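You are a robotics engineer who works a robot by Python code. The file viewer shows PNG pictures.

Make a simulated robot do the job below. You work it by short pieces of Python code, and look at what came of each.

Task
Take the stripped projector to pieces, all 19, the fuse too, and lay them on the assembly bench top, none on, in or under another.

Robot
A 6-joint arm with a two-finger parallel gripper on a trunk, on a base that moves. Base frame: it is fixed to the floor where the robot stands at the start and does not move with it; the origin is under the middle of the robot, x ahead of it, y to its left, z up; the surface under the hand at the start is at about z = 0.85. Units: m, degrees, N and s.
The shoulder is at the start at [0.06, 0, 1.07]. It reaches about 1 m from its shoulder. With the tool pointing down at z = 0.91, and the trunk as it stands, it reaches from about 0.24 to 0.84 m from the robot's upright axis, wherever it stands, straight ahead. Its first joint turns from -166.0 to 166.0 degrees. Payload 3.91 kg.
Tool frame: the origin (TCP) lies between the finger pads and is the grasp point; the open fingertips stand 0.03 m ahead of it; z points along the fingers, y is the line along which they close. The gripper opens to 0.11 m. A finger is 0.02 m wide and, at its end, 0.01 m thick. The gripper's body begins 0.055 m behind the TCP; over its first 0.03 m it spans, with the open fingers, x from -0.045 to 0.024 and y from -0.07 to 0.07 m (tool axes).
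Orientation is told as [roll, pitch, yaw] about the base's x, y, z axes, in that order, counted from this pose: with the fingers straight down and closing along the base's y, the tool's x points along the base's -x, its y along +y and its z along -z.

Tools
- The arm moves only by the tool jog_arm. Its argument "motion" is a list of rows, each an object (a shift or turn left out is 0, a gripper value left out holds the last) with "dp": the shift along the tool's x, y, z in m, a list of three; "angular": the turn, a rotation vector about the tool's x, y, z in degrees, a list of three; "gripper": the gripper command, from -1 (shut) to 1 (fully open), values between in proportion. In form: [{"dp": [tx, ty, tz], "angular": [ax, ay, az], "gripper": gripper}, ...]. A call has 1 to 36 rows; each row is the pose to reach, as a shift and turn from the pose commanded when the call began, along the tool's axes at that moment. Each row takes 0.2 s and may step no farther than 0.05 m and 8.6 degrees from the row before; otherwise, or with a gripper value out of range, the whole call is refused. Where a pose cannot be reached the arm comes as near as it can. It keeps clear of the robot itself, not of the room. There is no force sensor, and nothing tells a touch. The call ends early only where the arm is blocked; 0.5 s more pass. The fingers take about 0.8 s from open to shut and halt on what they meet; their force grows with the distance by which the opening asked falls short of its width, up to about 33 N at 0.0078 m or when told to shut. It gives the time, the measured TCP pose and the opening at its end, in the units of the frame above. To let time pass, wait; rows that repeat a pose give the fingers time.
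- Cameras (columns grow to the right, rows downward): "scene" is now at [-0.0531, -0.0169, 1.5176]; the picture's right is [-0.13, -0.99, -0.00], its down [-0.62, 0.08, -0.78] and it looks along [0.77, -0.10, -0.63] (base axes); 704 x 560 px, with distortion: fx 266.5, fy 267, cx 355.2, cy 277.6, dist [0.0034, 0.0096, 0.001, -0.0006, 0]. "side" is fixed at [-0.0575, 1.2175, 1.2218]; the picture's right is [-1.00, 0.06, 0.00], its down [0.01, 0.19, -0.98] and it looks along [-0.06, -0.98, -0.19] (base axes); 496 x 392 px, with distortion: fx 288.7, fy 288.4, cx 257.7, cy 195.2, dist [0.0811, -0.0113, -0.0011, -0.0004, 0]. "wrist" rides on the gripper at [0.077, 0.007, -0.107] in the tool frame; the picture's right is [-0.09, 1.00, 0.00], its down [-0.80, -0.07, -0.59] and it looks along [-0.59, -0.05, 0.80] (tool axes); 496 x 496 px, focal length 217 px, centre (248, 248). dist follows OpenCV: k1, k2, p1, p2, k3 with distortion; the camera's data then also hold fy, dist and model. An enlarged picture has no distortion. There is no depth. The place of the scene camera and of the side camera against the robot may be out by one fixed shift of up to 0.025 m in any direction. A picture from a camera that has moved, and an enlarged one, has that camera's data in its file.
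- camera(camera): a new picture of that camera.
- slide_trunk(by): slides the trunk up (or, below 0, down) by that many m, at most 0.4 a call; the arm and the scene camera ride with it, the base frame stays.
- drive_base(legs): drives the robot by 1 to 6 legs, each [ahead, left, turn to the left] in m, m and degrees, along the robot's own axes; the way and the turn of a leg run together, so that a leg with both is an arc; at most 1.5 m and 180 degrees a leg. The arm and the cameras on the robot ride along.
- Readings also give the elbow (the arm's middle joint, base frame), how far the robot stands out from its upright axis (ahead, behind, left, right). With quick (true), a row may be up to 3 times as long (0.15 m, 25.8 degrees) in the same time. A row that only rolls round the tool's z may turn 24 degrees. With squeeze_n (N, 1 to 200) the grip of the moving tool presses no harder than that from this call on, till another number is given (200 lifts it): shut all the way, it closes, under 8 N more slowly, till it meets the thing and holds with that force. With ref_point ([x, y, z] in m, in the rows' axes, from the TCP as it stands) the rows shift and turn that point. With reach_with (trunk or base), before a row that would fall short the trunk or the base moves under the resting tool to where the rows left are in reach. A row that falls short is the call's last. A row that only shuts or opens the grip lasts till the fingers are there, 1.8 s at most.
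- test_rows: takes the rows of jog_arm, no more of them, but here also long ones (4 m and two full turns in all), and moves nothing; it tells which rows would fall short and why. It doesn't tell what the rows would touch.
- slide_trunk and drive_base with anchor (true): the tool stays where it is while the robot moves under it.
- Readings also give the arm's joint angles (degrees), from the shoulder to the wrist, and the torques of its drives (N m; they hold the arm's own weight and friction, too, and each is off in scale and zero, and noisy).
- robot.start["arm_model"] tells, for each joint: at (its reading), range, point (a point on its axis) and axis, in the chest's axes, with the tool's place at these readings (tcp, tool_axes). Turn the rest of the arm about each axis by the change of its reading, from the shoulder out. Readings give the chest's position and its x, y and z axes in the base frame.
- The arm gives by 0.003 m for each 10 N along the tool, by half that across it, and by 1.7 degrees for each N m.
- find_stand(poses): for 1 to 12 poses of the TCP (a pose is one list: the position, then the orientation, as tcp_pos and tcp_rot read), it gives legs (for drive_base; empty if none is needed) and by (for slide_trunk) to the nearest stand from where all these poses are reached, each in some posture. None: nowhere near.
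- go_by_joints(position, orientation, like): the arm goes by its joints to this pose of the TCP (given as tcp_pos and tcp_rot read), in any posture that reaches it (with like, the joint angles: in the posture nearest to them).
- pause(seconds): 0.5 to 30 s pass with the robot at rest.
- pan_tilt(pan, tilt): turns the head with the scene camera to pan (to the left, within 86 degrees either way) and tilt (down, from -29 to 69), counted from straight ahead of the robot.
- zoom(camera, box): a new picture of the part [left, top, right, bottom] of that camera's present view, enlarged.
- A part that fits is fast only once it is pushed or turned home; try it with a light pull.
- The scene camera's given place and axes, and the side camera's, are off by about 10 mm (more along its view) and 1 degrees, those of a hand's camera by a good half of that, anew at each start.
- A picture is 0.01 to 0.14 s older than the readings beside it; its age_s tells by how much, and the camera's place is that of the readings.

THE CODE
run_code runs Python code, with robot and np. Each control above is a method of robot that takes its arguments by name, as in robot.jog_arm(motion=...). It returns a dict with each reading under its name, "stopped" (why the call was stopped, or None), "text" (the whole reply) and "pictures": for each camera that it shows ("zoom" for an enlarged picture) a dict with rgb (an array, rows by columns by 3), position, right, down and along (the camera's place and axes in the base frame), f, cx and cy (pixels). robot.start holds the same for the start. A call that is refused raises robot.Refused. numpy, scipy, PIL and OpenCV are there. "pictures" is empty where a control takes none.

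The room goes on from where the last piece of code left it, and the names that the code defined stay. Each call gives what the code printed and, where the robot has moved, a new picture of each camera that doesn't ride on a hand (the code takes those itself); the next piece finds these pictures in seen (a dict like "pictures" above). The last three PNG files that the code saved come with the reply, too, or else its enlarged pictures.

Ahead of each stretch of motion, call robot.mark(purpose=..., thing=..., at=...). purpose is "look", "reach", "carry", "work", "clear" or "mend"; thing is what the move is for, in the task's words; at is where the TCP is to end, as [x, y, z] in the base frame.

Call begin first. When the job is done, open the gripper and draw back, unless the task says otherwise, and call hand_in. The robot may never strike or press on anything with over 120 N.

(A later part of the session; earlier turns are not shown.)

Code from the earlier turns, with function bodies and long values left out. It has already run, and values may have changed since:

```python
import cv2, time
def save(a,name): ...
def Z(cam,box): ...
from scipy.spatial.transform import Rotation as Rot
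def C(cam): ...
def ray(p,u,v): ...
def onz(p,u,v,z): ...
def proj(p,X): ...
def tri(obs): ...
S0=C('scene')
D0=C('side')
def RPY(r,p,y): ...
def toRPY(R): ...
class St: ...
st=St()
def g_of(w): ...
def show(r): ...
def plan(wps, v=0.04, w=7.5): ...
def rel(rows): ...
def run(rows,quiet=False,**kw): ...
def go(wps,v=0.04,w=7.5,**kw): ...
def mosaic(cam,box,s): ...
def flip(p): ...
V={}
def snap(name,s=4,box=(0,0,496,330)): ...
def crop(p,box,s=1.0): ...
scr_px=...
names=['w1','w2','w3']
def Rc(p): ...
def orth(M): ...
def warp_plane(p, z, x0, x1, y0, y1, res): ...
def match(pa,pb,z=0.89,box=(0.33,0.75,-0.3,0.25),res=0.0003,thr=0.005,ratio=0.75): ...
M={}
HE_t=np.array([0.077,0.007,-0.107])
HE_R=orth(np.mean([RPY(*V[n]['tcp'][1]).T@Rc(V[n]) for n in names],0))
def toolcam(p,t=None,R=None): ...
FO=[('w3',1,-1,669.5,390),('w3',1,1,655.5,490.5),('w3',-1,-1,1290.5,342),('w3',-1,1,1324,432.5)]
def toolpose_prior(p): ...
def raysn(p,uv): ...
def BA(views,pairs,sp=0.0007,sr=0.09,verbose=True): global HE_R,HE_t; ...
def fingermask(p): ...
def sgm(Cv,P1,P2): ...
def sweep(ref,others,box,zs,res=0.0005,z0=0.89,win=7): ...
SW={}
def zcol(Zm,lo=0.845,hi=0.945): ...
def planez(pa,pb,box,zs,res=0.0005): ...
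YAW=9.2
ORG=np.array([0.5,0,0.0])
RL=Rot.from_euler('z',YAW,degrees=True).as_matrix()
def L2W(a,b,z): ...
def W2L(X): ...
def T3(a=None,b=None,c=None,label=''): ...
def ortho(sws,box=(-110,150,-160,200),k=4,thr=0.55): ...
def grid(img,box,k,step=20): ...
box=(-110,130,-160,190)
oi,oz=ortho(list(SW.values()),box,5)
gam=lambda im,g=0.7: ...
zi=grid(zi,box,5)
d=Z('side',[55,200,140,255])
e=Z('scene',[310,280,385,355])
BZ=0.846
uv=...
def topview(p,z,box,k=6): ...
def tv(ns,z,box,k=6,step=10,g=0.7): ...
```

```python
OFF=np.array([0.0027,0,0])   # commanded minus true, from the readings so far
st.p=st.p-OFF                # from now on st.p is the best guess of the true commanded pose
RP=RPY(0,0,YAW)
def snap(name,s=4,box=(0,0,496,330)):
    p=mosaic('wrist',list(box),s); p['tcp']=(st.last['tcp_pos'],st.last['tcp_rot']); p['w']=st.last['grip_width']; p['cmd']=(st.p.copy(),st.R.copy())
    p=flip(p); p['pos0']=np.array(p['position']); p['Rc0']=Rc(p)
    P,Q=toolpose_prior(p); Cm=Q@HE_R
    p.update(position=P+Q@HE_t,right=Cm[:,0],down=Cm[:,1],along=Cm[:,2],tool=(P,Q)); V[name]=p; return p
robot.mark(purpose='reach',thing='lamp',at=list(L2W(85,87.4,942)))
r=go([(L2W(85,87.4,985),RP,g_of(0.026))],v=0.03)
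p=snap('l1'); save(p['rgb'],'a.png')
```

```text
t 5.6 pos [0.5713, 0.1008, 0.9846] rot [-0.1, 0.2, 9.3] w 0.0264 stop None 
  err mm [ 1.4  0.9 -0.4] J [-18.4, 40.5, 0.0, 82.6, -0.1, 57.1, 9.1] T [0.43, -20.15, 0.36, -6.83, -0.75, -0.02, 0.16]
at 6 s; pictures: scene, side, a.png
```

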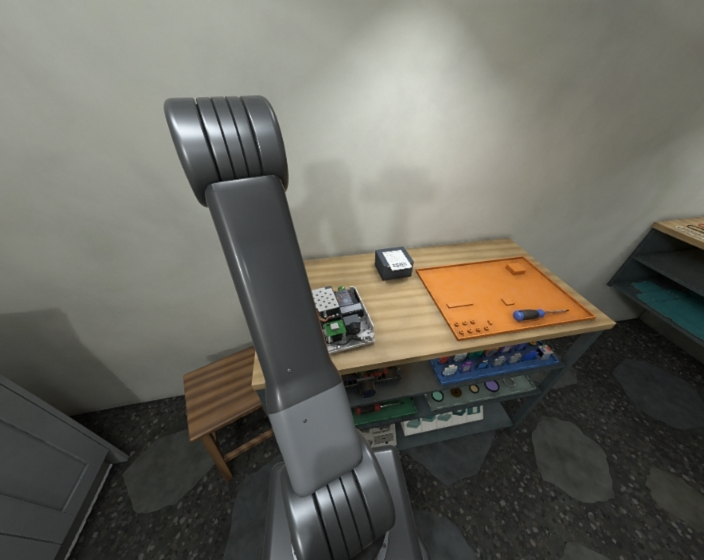

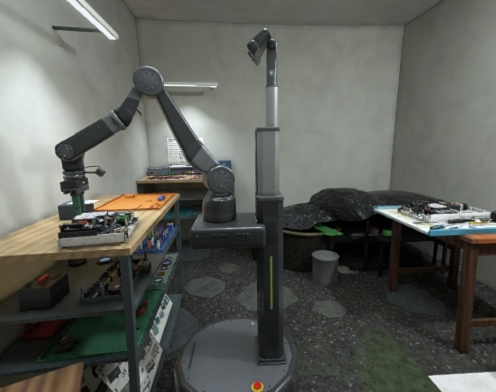

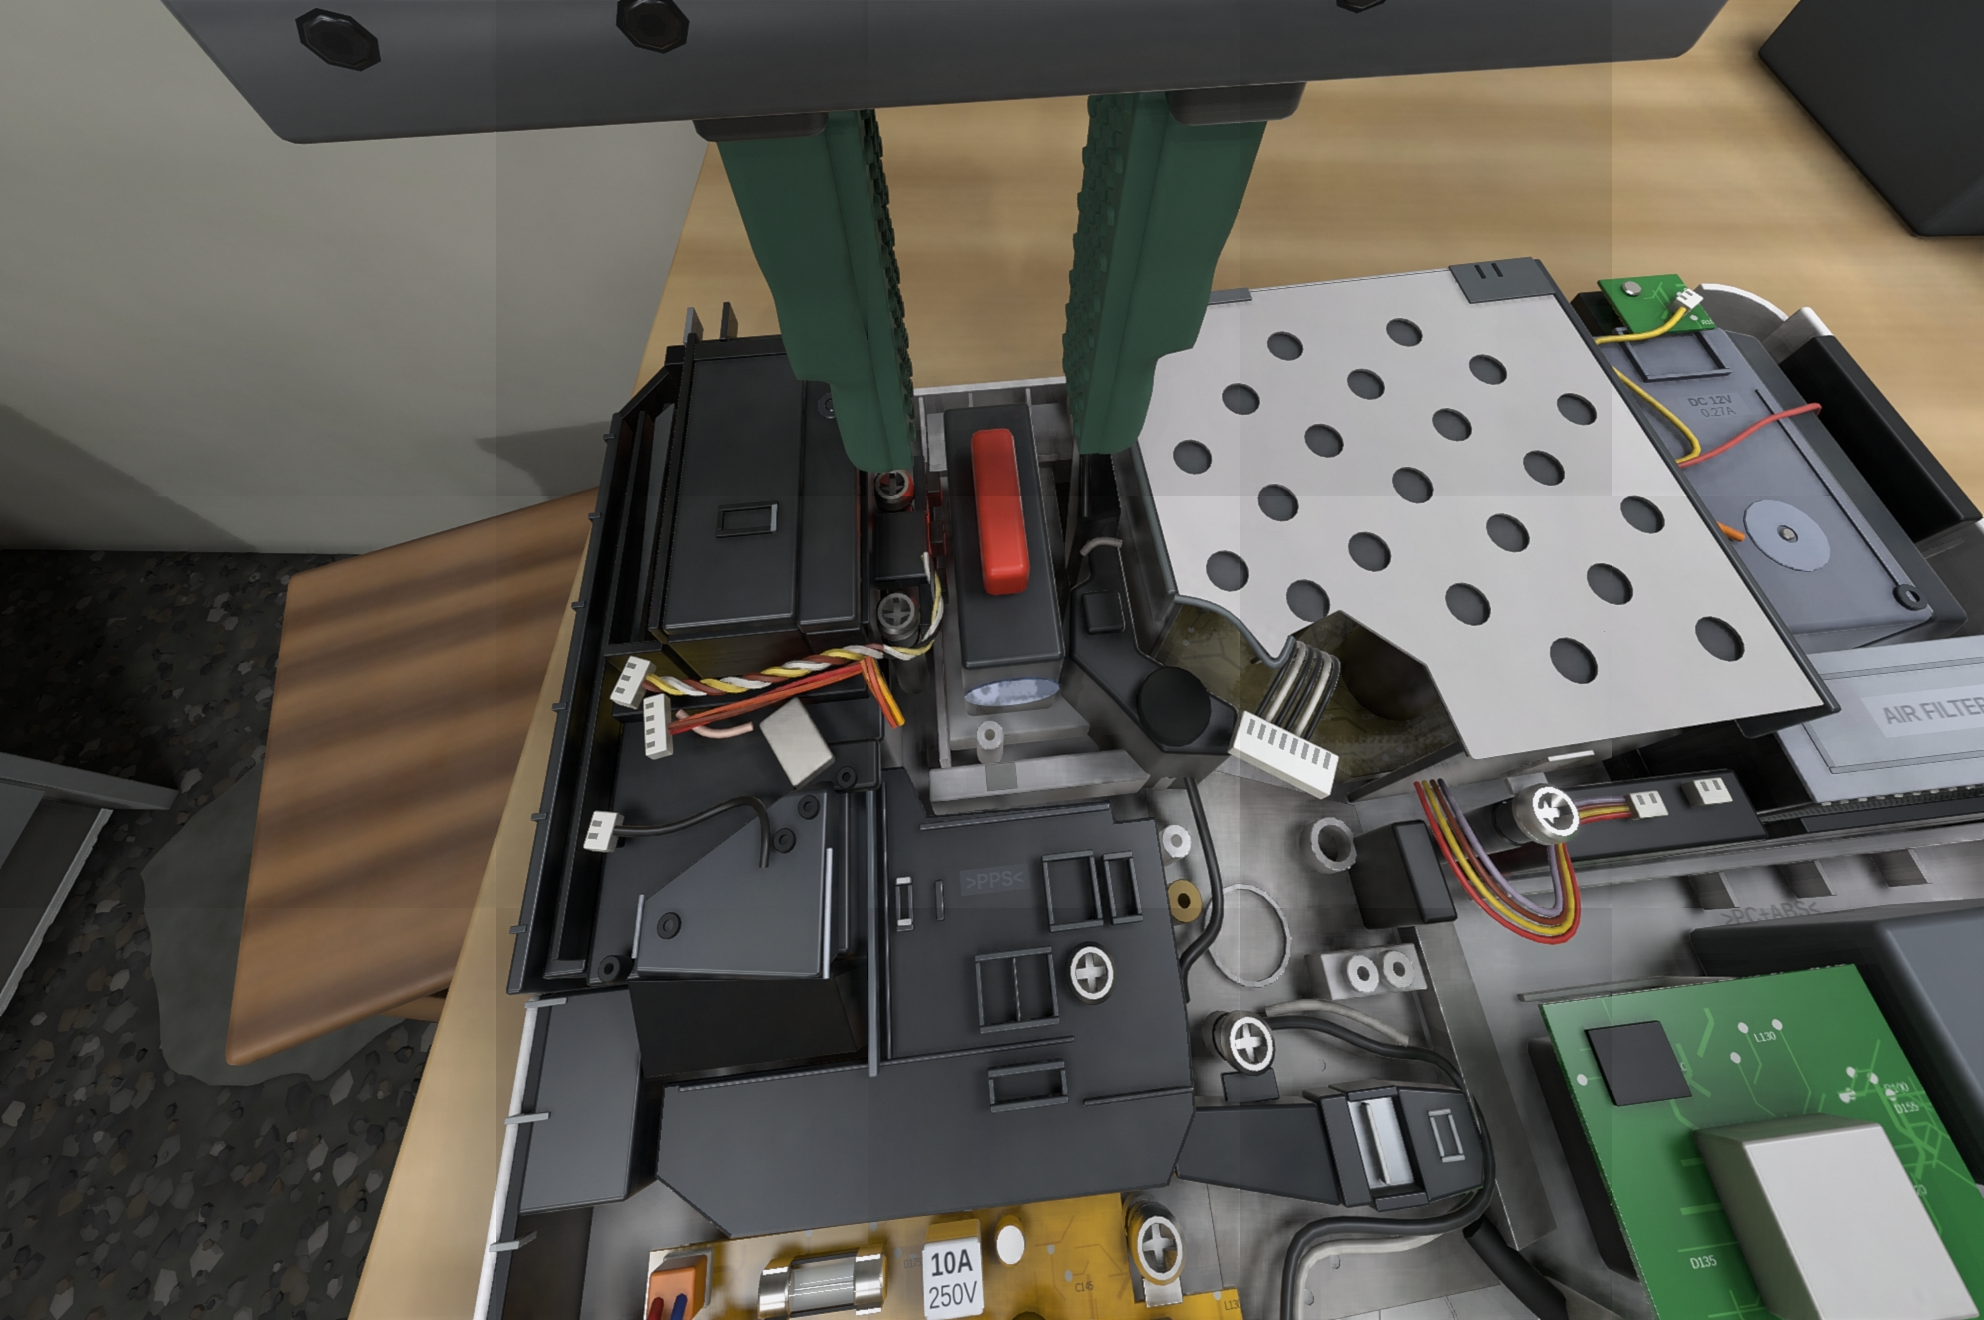

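```python
for o in names:
    M[o,'l1']=match(V[o],V['l1'],box=(0.42,0.68,-0.12,0.22)); print(len(M[o,'l1']))
save(gam(crop(V['l1'],[780,300,1200,500],4)['rgb'],0.6),'a.png')
BA(names+['l1'],list(M))
q=toolcam(V['l1'])
print(proj(q,[[0.0095,0.0135,0.03],[0.0095,-0.0135,0.03],[-0.0095,0.0135,0.03],[-0.0095,-0.0135,0.03]]))
```

```text
110
176
251
HE t [ 0.0764  0.0067 -0.0982] sd [0.0012 0.0006 0.0016] rot [-0.1861 -0.0924  0.3521] sd [0.167  0.3595 0.1256] pad [0.0003 0.    ] cost 237.6193567313924 1074
w1 [-0.1 -0.1  0.2] [0.01 0.02 0.02] tool [ 0.527  -0.1307  1.0496] [ 0.12  0.03 -0.05]
w2 [0.5 0.2 0.4] [-0.02  0.05  0.07] tool [ 0.5274 -0.0098  1.0501] [-0.11  0.   -0.07]
w3 [-0.2 -0.3 -0.3] [ 0.04 -0.03  0.03] tool [0.5276 0.1102 1.0507] [ 0.02  0.   -0.05]
l1 [-0.2  0.2 -0.3] [-0.01 -0.05 -0.14] tool [0.5705 0.1009 0.9848] [-0.09  0.1   9.19]
[[ 914.4704  467.9048]
 [1077.5231  453.9619]
 [ 910.0641  371.6244]
 [1061.3302  359.5758]]
at 6 s; pictures: a.png
```

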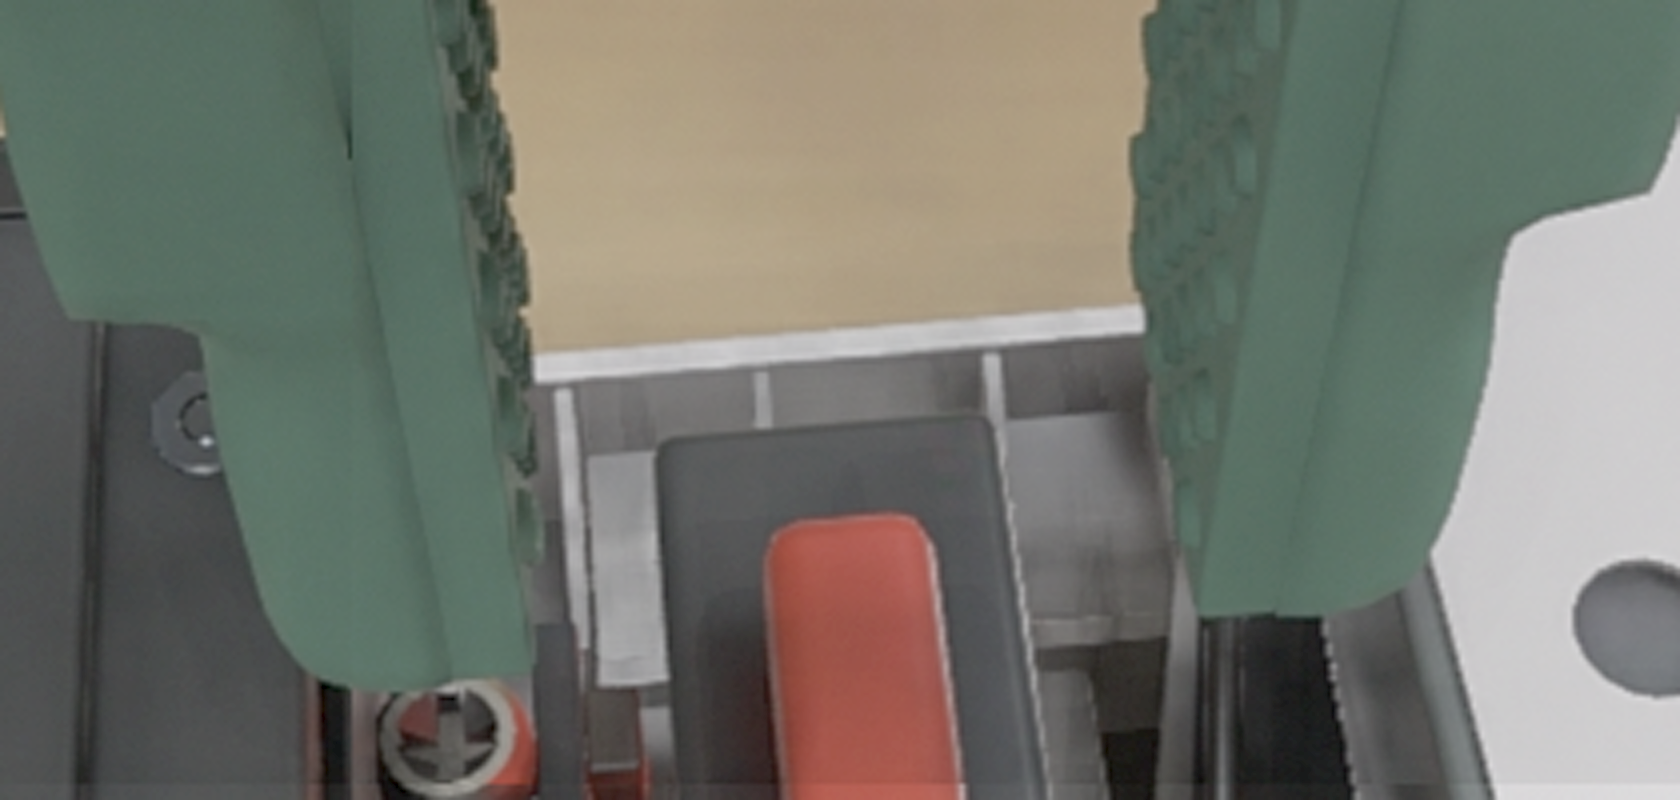

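```python
FO+=[('l1',1,1,912.3,468.3),('l1',-1,1,1079.4,453.6)]
BA(names+['l1'],list(M))
save(tv(['w1','w3','l1'],923,(55,115,65,110),12),'a.png')
# arm model for force estimates
AM=robot.start['arm_model']
def jac(q):
    pts=[np.array(x,float) for x in AM['point']]; ax=[np.array(x,float) for x in AM['axis']]; tcp=np.array(AM['tcp'],float)
    for i in range(7):
        if i==2: continue
        Rm=Rot.from_rotvec(ax[i]/np.linalg.norm(ax[i])*np.radians(q[i]-AM['at'][i])).as_matrix()
        for j in range(i+1,7): pts[j]=pts[i]+Rm@(pts[j]-pts[i]); ax[j]=Rm@ax[j]
        tcp=pts[i]+Rm@(tcp-pts[i])
    idx=[0,1,3,4,5,6]
    return np.array([np.concatenate([np.cross(ax[i],tcp-pts[i]),ax[i]]) for i in idx]),tcp,pts,ax
LOG=[]
def show(r):
    LOG.append(r)
    print('t',r['time_s'],'L',W2L(r['tcp_pos']).round(1),'pos',r['tcp_pos'],'rot',r['tcp_rot'],'w',r['grip_width'],'stop',r['stopped'],'\n  err mm',np.round((np.array(r['tcp_pos'])-st.p)*1000,1),'J',r['joint angles'],'T',r['joint torques'])
def dF(r0,r1):
    J=jac(r1['joint angles'])[0]; d=(np.array(r1['joint torques'])-np.array(r0['joint torques']))[[0,1,3,4,5,6]]
    W=np.array([1,1,1.5,5,5,5.])
    return np.linalg.lstsq(J[:,:3]*W[:,None],d*W,rcond=None)[0].round(1)   # force the arm exerts
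print(jac(st.last['joint angles'])[1]+np.array(st.last['chest position']))
```

```text
HE t [ 0.0771  0.0068 -0.0993] sd [0.0009 0.0005 0.0008] rot [-0.1883 -0.0908  0.3539] sd [0.1574 0.3592 0.118 ] pad [0.0007 0.0001] cost 237.9298601941748 1078
w1 [-0.1 -0.1  0.2] [0.01 0.02 0.02] tool [ 0.527  -0.1307  1.0496] [ 0.12  0.03 -0.05]
w2 [0.5 0.2 0.4] [-0.02  0.05  0.07] tool [ 0.5274 -0.0098  1.0501] [-0.11  0.   -0.07]
w3 [-0.2 -0.3 -0.3] [ 0.04 -0.03  0.03] tool [0.5276 0.1102 1.0507] [ 0.02  0.   -0.05]
l1 [-0.2  0.2 -0.3] [-0.01 -0.05 -0.14] tool [0.5705 0.1009 0.9848] [-0.09  0.1   9.19]
[0.57   0.1014 0.9855]
at 6 s; pictures: a.png
```

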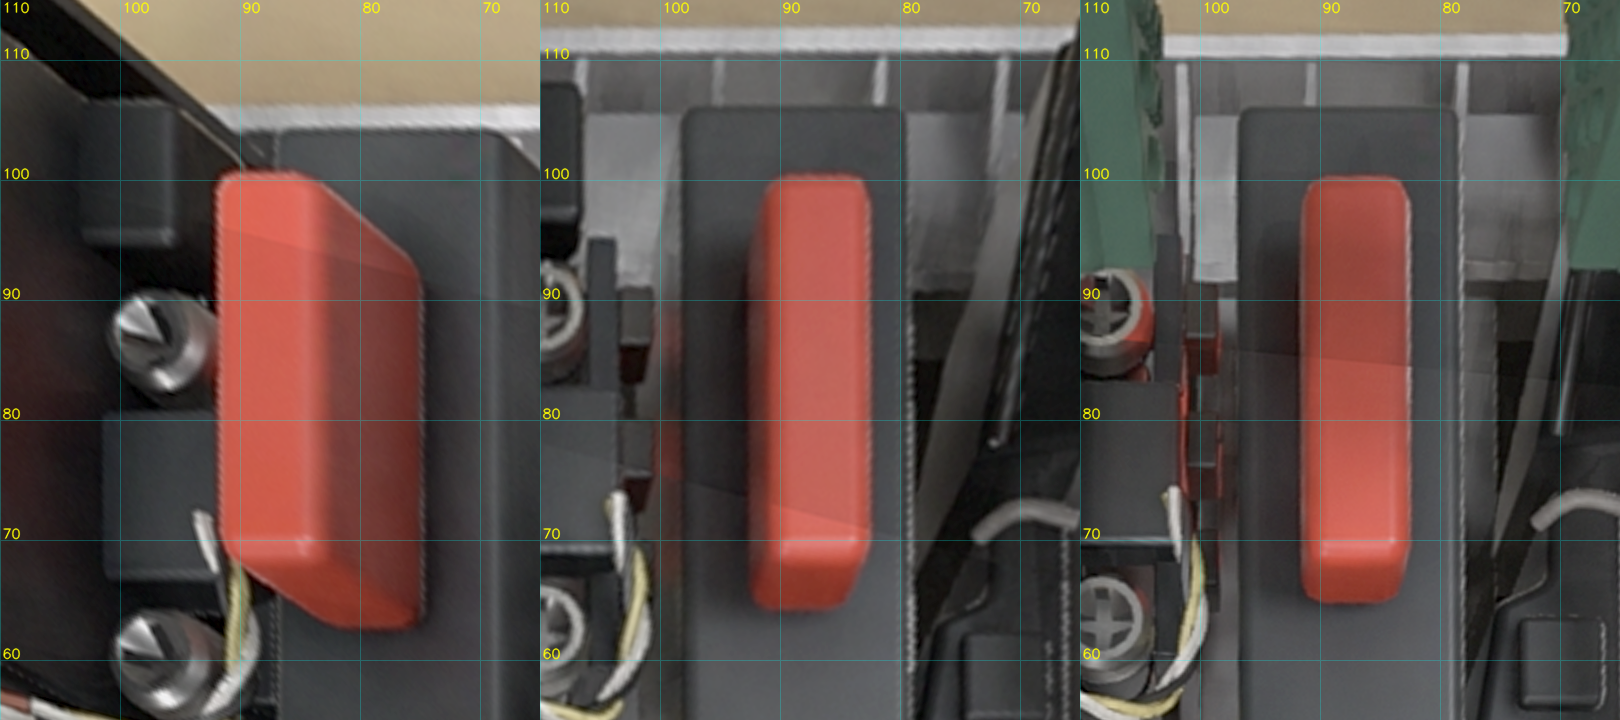

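```python
st.p=V['l1']['tool'][0].copy()
r=go([(L2W(84.7,87.1,943.5),RP,g_of(0.022))],v=0.02)
r0=go([(None,None,-1)],squeeze_n=30)
pz=flip(Z('wrist',[165,150,330,315]))
robot.mark(purpose='work',thing='lamp',at=list(L2W(84.7,87.1,951.5)))
r1=go([(L2W(84.7,87.1,951.5),RP,-1)],v=0.004)
print(dF(r0,r1))
p2=flip(Z('wrist',[165,150,330,315]))
save(gam(np.hstack([pz['rgb'],p2['rgb']])),'a.png')
```

```text
t 7.0 L [ 85.2  87.8 944.4] pos [0.5701, 0.1003, 0.9444] rot [0.0, 0.3, 9.5] w 0.0255 stop None 
  err mm [0.4 0.8 0.9] J [-18.3, 44.2, 0.0, 84.2, -0.1, 51.9, 8.9] T [-0.31, -20.12, 0.47, -5.7, -0.54, -0.06, 0.1]
t 7.6 L [ 86.2  87.  943.6] pos [0.5712, 0.0997, 0.9436] rot [-0.3, 0.4, 9.4] w 0.0078 stop None 
  err mm [1.5 0.2 0.1] J [-18.3, 44.2, 0.0, 84.1, -0.2, 52.0, 8.9] T [0.26, -20.46, 0.67, -5.97, -0.34, -0.06, 0.02]
t 8.6 L [ 84.2  87.  951.9] pos [0.5692, 0.0993, 0.9519] rot [-0.2, 0.4, 9.4] w 0.0078 stop None 
  err mm [-0.5 -0.2  0.4] J [-18.2, 43.5, 0.0, 83.9, 0.0, 52.9, 8.8] T [0.82, -22.4, 0.38, -6.11, -0.85, -0.1, 0.16]
[ 0.4 -1.9  2.9]
at 9 s; pictures: scene, side, a.png
```

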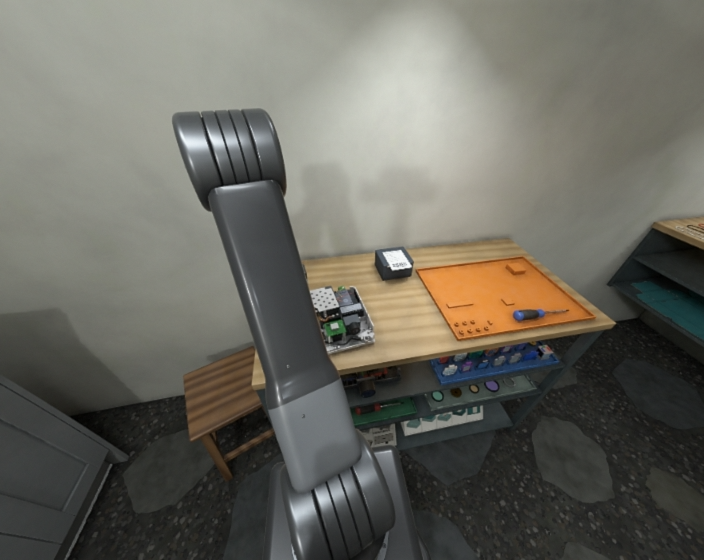

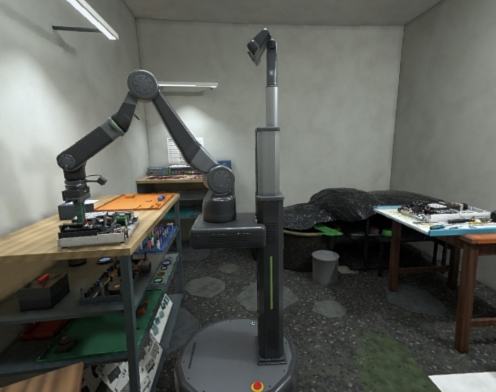

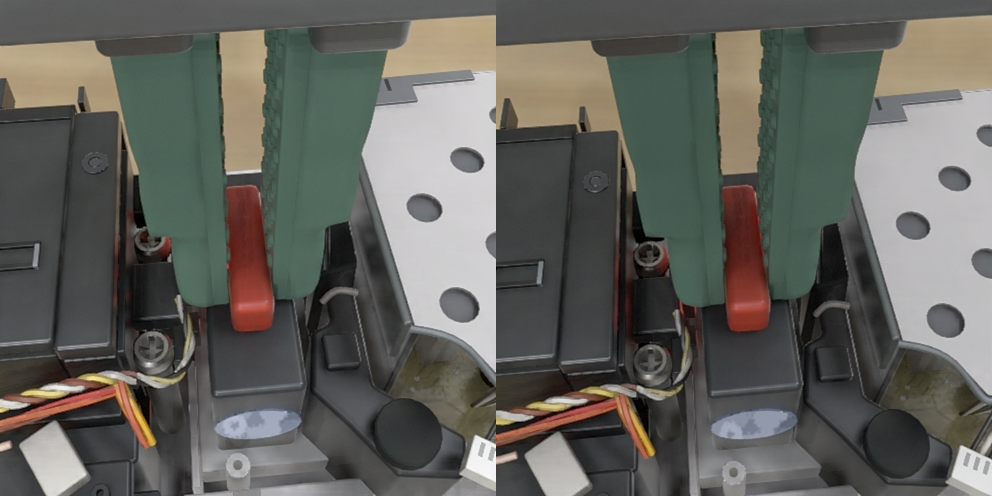

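```python
def onL(p,u,v,axis,val):
    o,d=ray(p,u,v); o=W2L(o); d=d@RL; i='abz'.index(axis); return (o+d*(val-o[i])/d[i]).round(1)
def TL(obs):
    X,e=tri([(V[n] if isinstance(n,str) else n,u,v) for n,u,v in obs]); return W2L(X).round(1),e
print(TL([('w2',577,612),('w3',1011,572),('l1',964,665)]))
z=V['w3z']
print(onL(z,1035/2,890/2,'a',56),onL(z,1205/2,850/2,'a',56),onL(z,1040/2,755/2,'a',56))
print(onL(V['w2'],500+(1145-648)/2.7,400+645/2.7,'a',56))
save(np.hstack([gam(crop(V['w2'],[540,580,720,720],5)['rgb'],0.6),gam(crop(V['l1'],[930,640,1110,780],5)['rgb'],0.6)]),'a.png')
```

```text
(array([ 56.1,  96.1, 910.3]), [0.0001, 0.0002, 0.0003])
[ 56.   96.3 870.9] [ 56.   77.2 869.3] [ 56.   96.3 910.5]
[ 56.   78.2 870.9]
at 9 s; pictures: a.png
```

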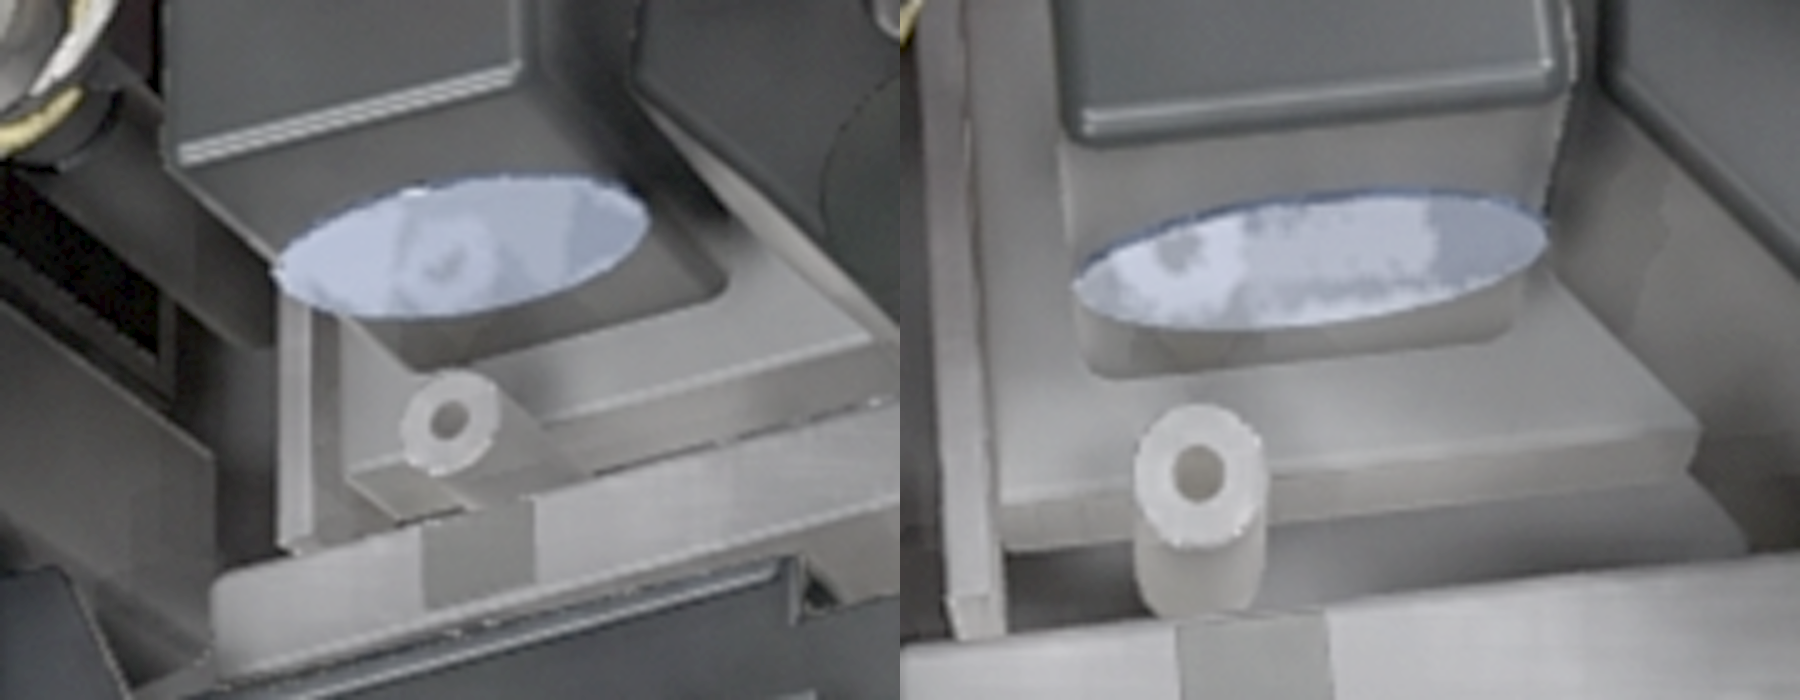

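```python
def smooth(wps,rad=0.02,n=3):
    # rounds the corners of a way given as (pos,R,grip,v)
    out=[]; prev=st.p
    for i,w in enumerate(wps):
        P=np.array(w[0],float)
        if i<len(wps)-1:
            N=np.array(wps[i+1][0],float); d0=P-prev; d1=N-P; l0,l1=np.linalg.norm(d0),np.linalg.norm(d1)
            if l0>1e-4 and l1>1e-4 and d0@d1/l0/l1<0.8:
                k=min(rad,0.45*l0,0.45*l1)
                out.append((P-d0/l0*k,)+tuple(w[1:])); out.append((P+d1/l1*k,w[1],w[2],0.04)); prev=P; continue
        out.append(w); prev=P
    return out
def W(x,y,z): return np.array([x,y,z],float)
dest=W(0.715,0.18,0.9195)
robot.mark(purpose='carry',thing='lamp',at=list(dest))
r=go(smooth([(L2W(84.7,87.1,1025),RP,-1,0.025),(W(0.715,0.18,1.025),RPY(0,0,3),-1,0.04),(W(0.715,0.18,0.935),RPY(0,0,3),-1,0.03)],0.015)+[(W(0.715,0.18,0.925),RPY(0,0,3),-1,0.01)])
p=snap('lp',3); save(p['rgb'],'a.png')
uv=proj(D0,[[0.715,0.18,0.87]])[0]; d=Z('side',[uv[0]-35,uv[1]-30,uv[0]+35,uv[1]+25]); save(cv2.resize(d['rgb'],None,fx=2,fy=2,interpolation=cv2.INTER_CUBIC),'b.png')
```

```text
t 12.3 L [243.4 141.5 927.9] pos [0.7176, 0.1786, 0.9279] rot [0.1, 0.0, 2.9] w 0.0078 stop None 
  err mm [ 2.6 -1.4  2.9] J [-20.6, 62.5, 0.0, 48.9, 0.1, 68.5, 17.6] T [1.03, -28.67, 0.53, -7.39, -0.91, -0.04, 0.04]
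Traceback (most recent call last):
  File "code23", line 18, in <module>
    uv=proj(D0,[[0.715,0.18,0.87]])[0]; d=Z('side',[uv[0]-35,uv[1]-30,uv[0]+35,uv[1]+25]); save(cv2.resize(d['rgb'],None,fx=2,fy=2,interpolation=cv2.INTER_CUBIC),'b.png')
                                          ~^^^^^^^^^^^^^^^^^^^^^^^^^^^^^^^^^^^^^^^^^^^^^^
  File "code3", line 6, in Z
    return robot.zoom(camera=cam,box=[float(b) for b in box])['pictures']['zoom']
           ~~~~~~~~~~^^^^^^^^^^^^^^^^^^^^^^^^^^^^^^^^^^^^^^^^
Refused: -21.743924493558893 is not a number from 0 to 496
at 12 s; pictures: scene, side, a.png
```

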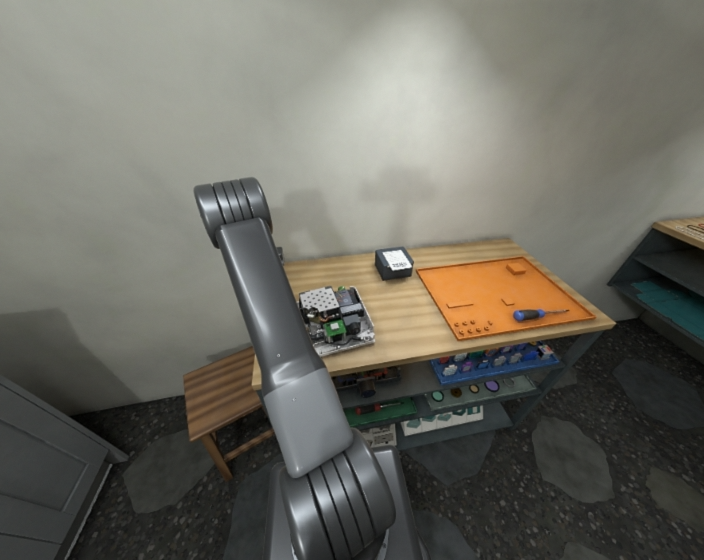

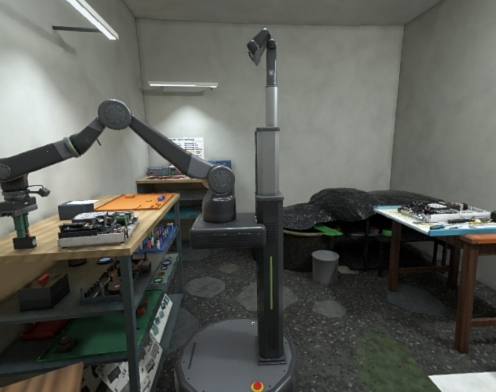

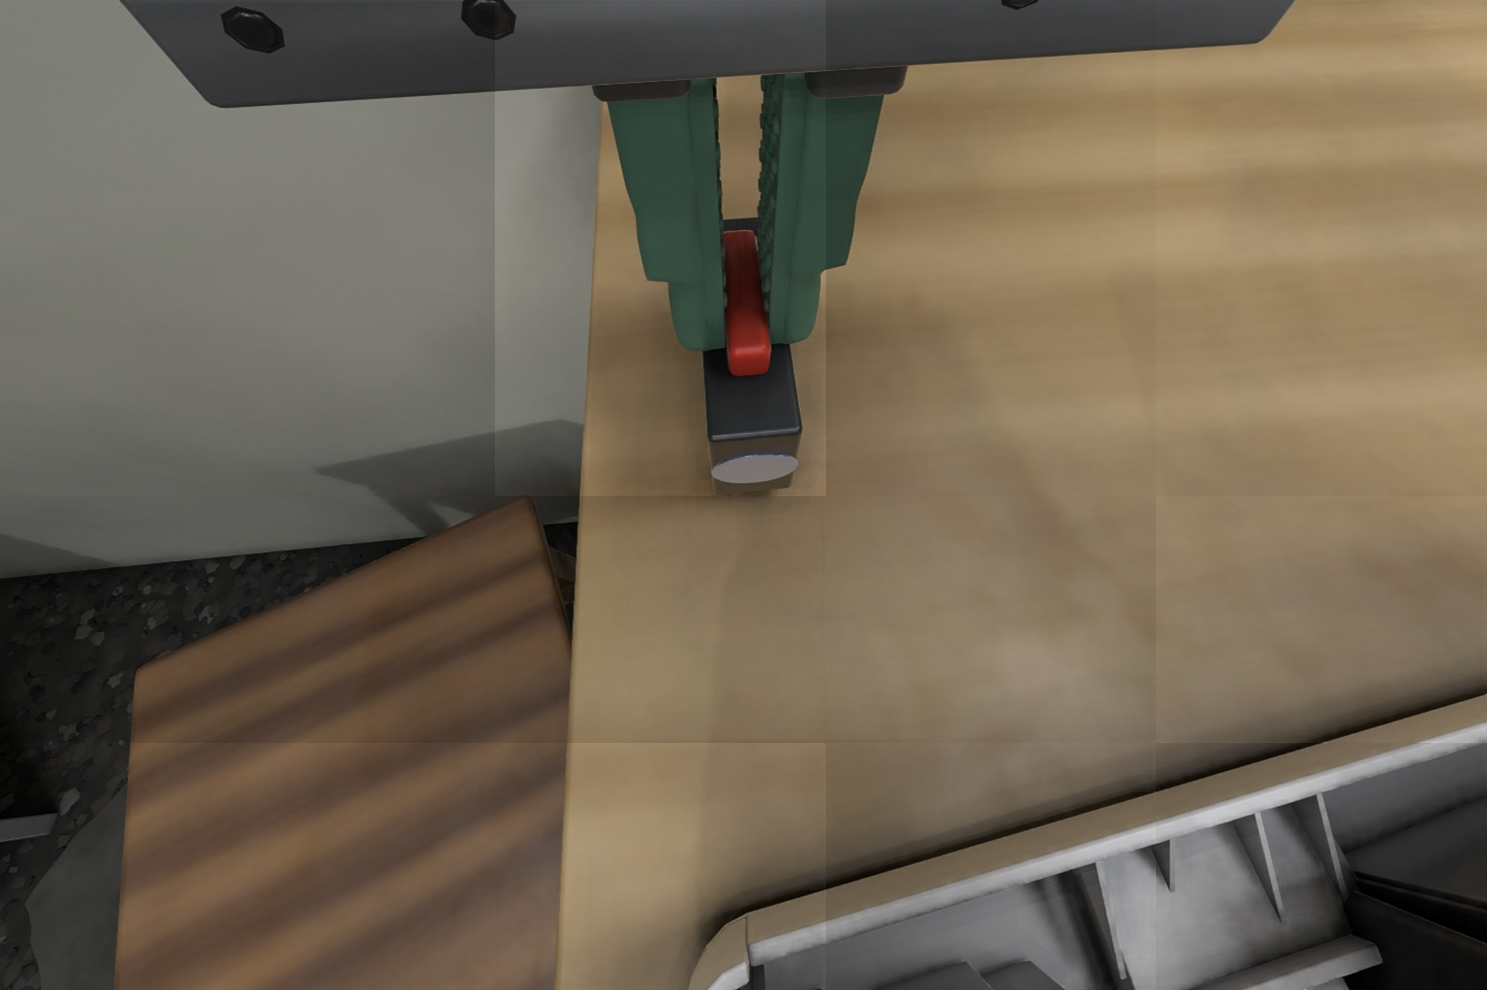

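```python
def zoomat(cam,X,half=30,s=2,P=None):
    P=P or (D0 if cam=='side' else C(cam)); H,Wd=P['rgb'].shape[:2]; u,v=proj(P,[X])[0]; hv=half*H/Wd
    u=np.clip(u,half,Wd-half); v=np.clip(v,hv,H-hv)
    z=Z(cam,[u-half,v-hv,u+half,v+hv]); return crop(z,[0,0,9999,9999],s)
print(V['lp']['tool'][0],V['lp']['pos0'],jac(st.last['joint angles'])[1]+np.array(st.last['chest position']))
save(gam(zoomat('side',[0.715,0.18,0.87],40)['rgb']),'b.png')
```

```text
[0.7162 0.1795 0.9277] [0.6376 0.1831 1.0346] [0.7157 0.1793 0.9302]
at 12 s; pictures: b.png
```

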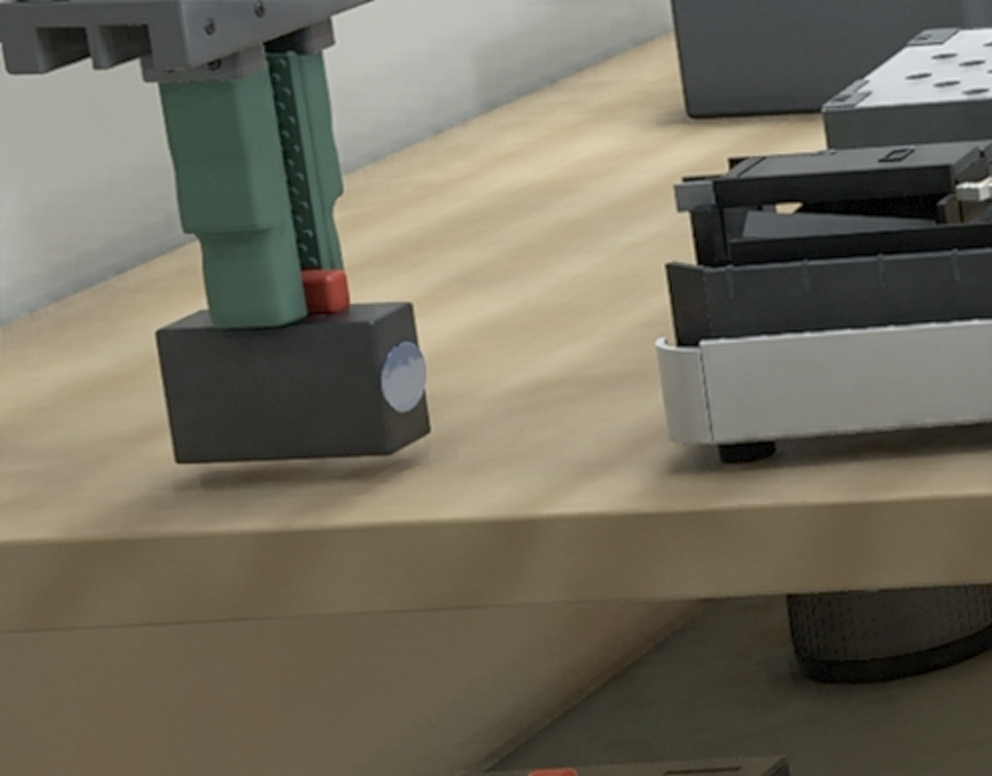

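```python
r0=st.last
r1=go([(W(0.715,0.18,0.9175),None,-1)],v=0.004)
print(dF(r0,r1))
save(gam(zoomat('side',[0.715,0.18,0.87],40)['rgb']),'b.png')
```

```text
t 13.0 L [240.8 141.8 921.4] pos [0.715, 0.1785, 0.9214] rot [0.1, 0.3, 3.1] w 0.0078 stop None 
  err mm [ 0.  -1.5  3.9] J [-20.7, 63.1, 0.0, 48.9, 0.2, 68.1, 17.7] T [1.01, -25.02, 0.35, -5.74, -0.66, -0.15, 0.12]
[ 0.5 -0.1 -5.6]
at 13 s; pictures: scene, side, b.png
```

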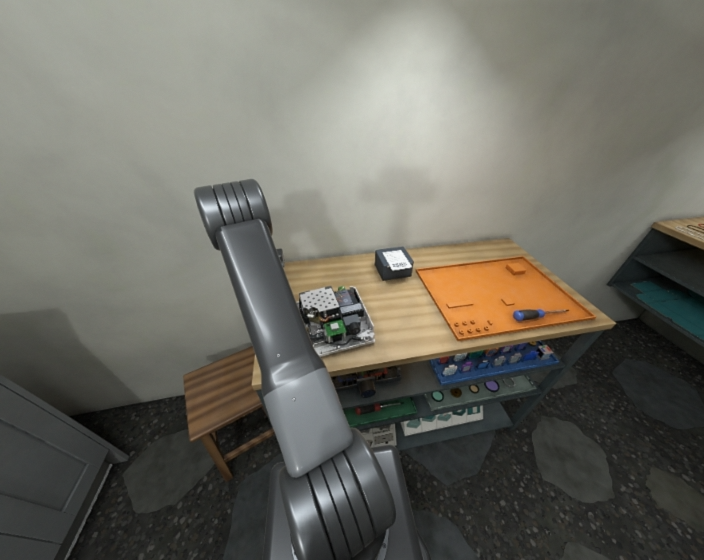

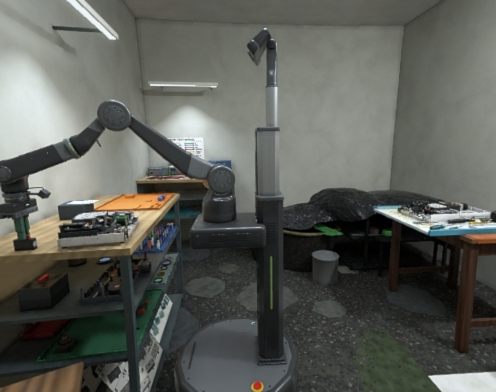

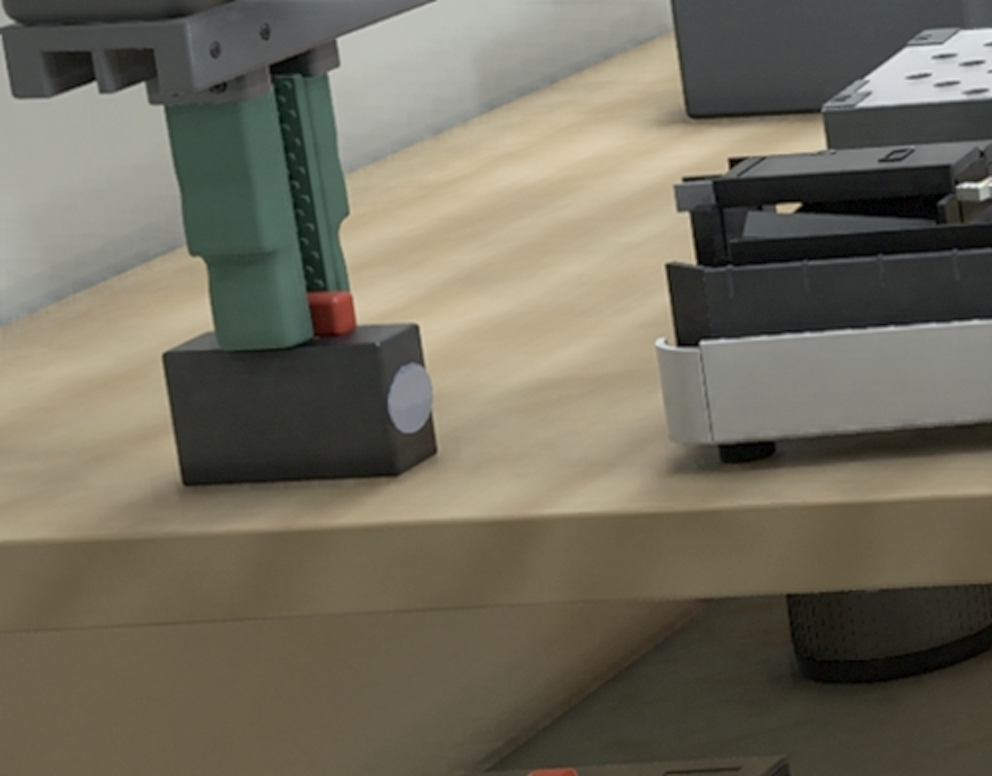

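```python
robot.mark(purpose='clear',thing='lamp',at=[0.715,0.18,0.99])
r=go([(st.p+[0,0,0.001],None,g_of(0.026))],quiet=True)
robot.mark(purpose='reach',thing='main board',at=list(L2W(-29.5,-19,938)))
r=go(smooth([(W(0.715,0.18,1.0),None,g_of(0.026),0.03),(L2W(-29.5,-19,995),RP,g_of(0.04),0.045),(L2W(-29.5,-19,980),RP,g_of(0.04),0.02)],0.015))
p=snap('b1'); save(p['rgb'],'a.png')
for o in ['w1','w2','w3','l1']:
    M[o,'b1']=match(V[o],V['b1'],box=(0.40,0.66,-0.16,0.16)); print(len(M[o,'b1']))
BV=names+['l1','b1']; BA(BV,list(M)); print(st.p)
```

```text
t 16.8 L [-29.4 -20.8 979.6] pos [0.4743, -0.0252, 0.9796] rot [-0.1, 0.0, 9.4] w 0.0398 stop None 
  err mm [ 0.4 -1.7 -0.4] J [-5.6, 30.7, 0.0, 101.7, -0.2, 47.7, -3.6] T [0.75, -16.33, 0.61, -5.59, -0.84, -0.06, 0.11]
154
120
80
43
HE t [ 0.0772  0.0068 -0.0992] sd [0.0007 0.0005 0.0007] rot [-0.1767 -0.1506  0.3617] sd [0.1544 0.2788 0.116 ] pad [0.0007 0.0001] cost 337.63648321941105 1481
w1 [-0.   0.2  0.2] [0.   0.03 0.04] tool [ 0.5271 -0.1305  1.0496] [ 0.11  0.04 -0.04]
w2 [0.6 0.2 0.4] [-0.02  0.06  0.08] tool [ 0.5274 -0.0098  1.0501] [-0.1   0.01 -0.06]
w3 [-0.2 -0.3 -0.3] [ 0.05 -0.01  0.04] tool [0.5276 0.1102 1.0507] [ 0.02  0.02 -0.04]
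l1 [-0.2  0.2 -0.2] [-0.02 -0.05 -0.14] tool [0.5706 0.1009 0.9848] [-0.1   0.11  9.19]
b1 [-0.2 -0.3 -0. ] [ 0.01 -0.03 -0.04] tool [ 0.4734 -0.0256  0.9796] [-0.08 -0.02  9.35]
[ 0.4739 -0.0235  0.98  ]
at 17 s; pictures: scene, side, a.png
```

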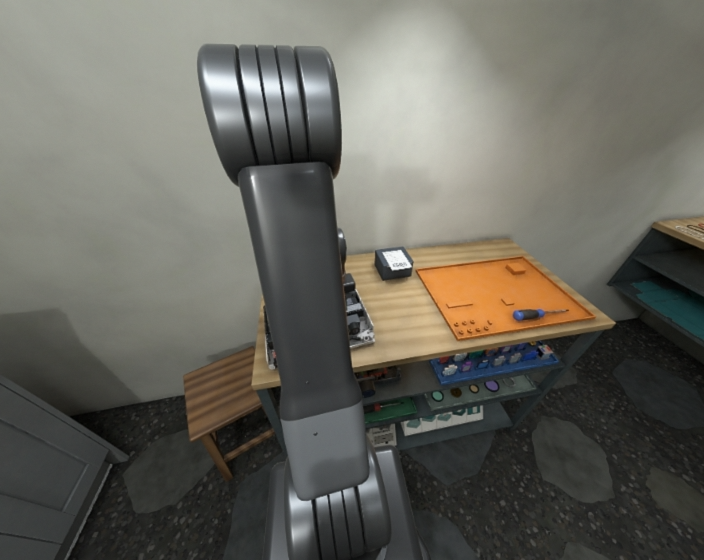

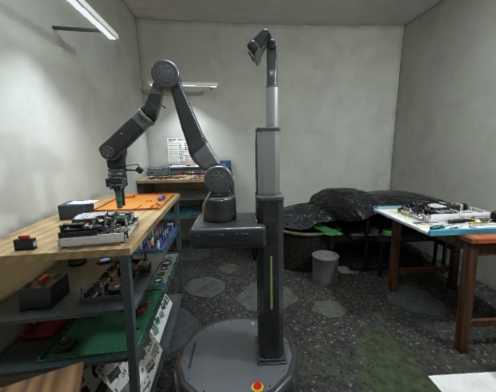

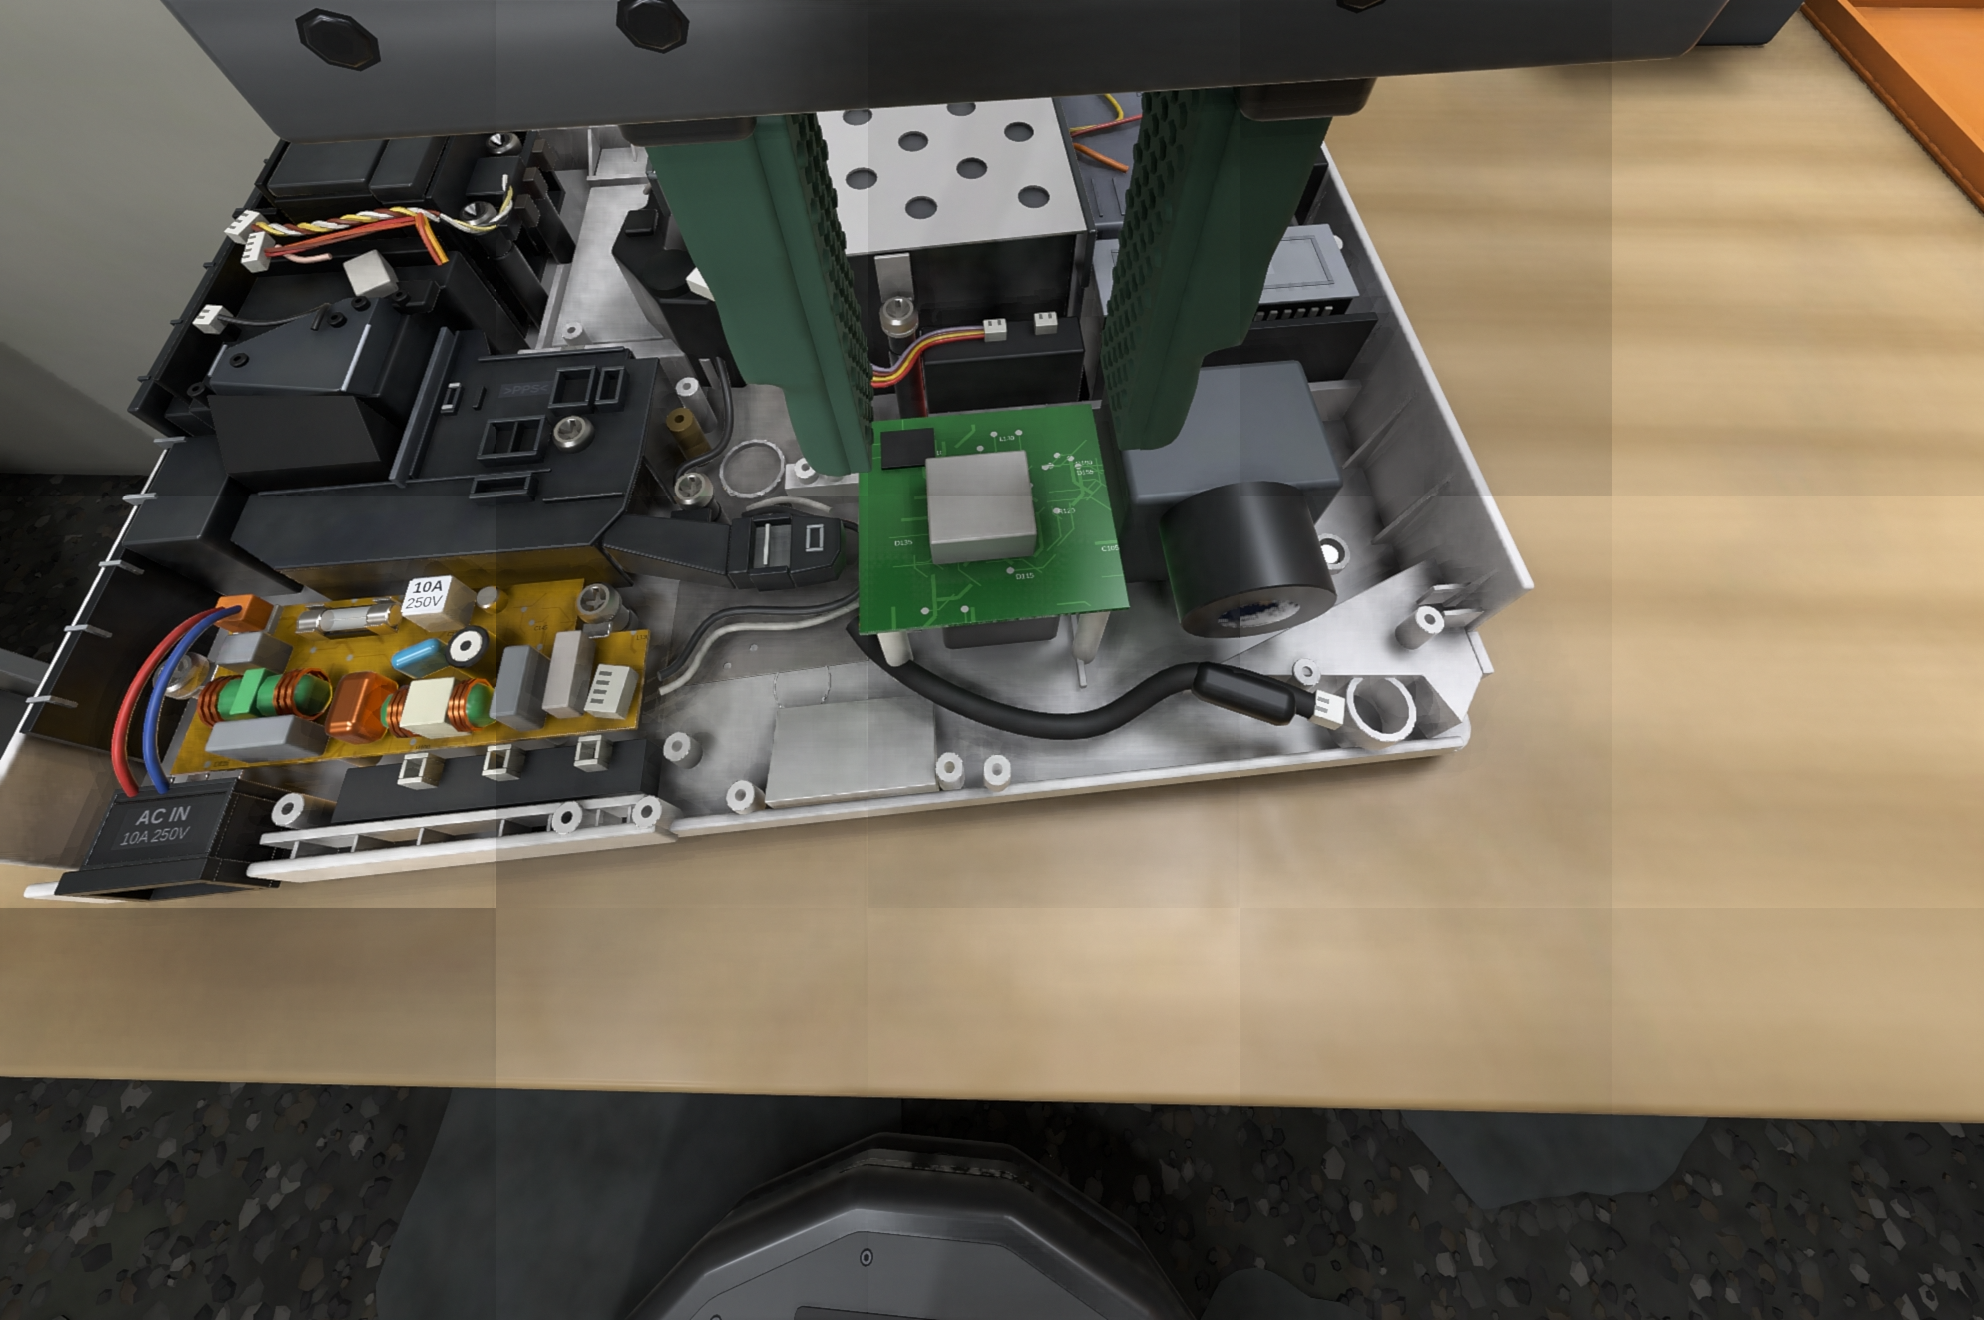

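```python
print(TL([('w1',489,958),('w2',1037,899),('w3',1555,839),('b1',932,543)]),TL([('w1',589,834),('w2',1101,782),('w3',1584,730),('b1',1025,451)]))
print(TL([('w2',988,983),('w3',1505,925),('b1',860,634)]),TL([('w2',1211,911),('w3',1701,855),('b1',1130,607)]))
save(np.vstack([tv(['w1','w2','b1'],916,(-60,5,-55,20),8),tv(['w1','w2','b1'],908,(-60,5,-115,-40),8)]),'a.png')
save(gam(crop(V['b1'],[820,560,1400,760],3.3)['rgb'],0.6),'b.png')
```

```text
(array([-39.6,  -8.2, 917. ]), [0.0002, 0.0006, 0.0003, 0.0003]) (array([-21.2, -29.1, 917.7]), [0.0001, 0.0002, 0.0004, 0.0003])
(array([-51.9,   6.9, 905. ]), [0.0003, 0.0002, 0.0002]) (array([-51.7, -47. , 905.2]), [0.0001, 0.0, 0.0001])
at 17 s; pictures: a.png, b.png
```

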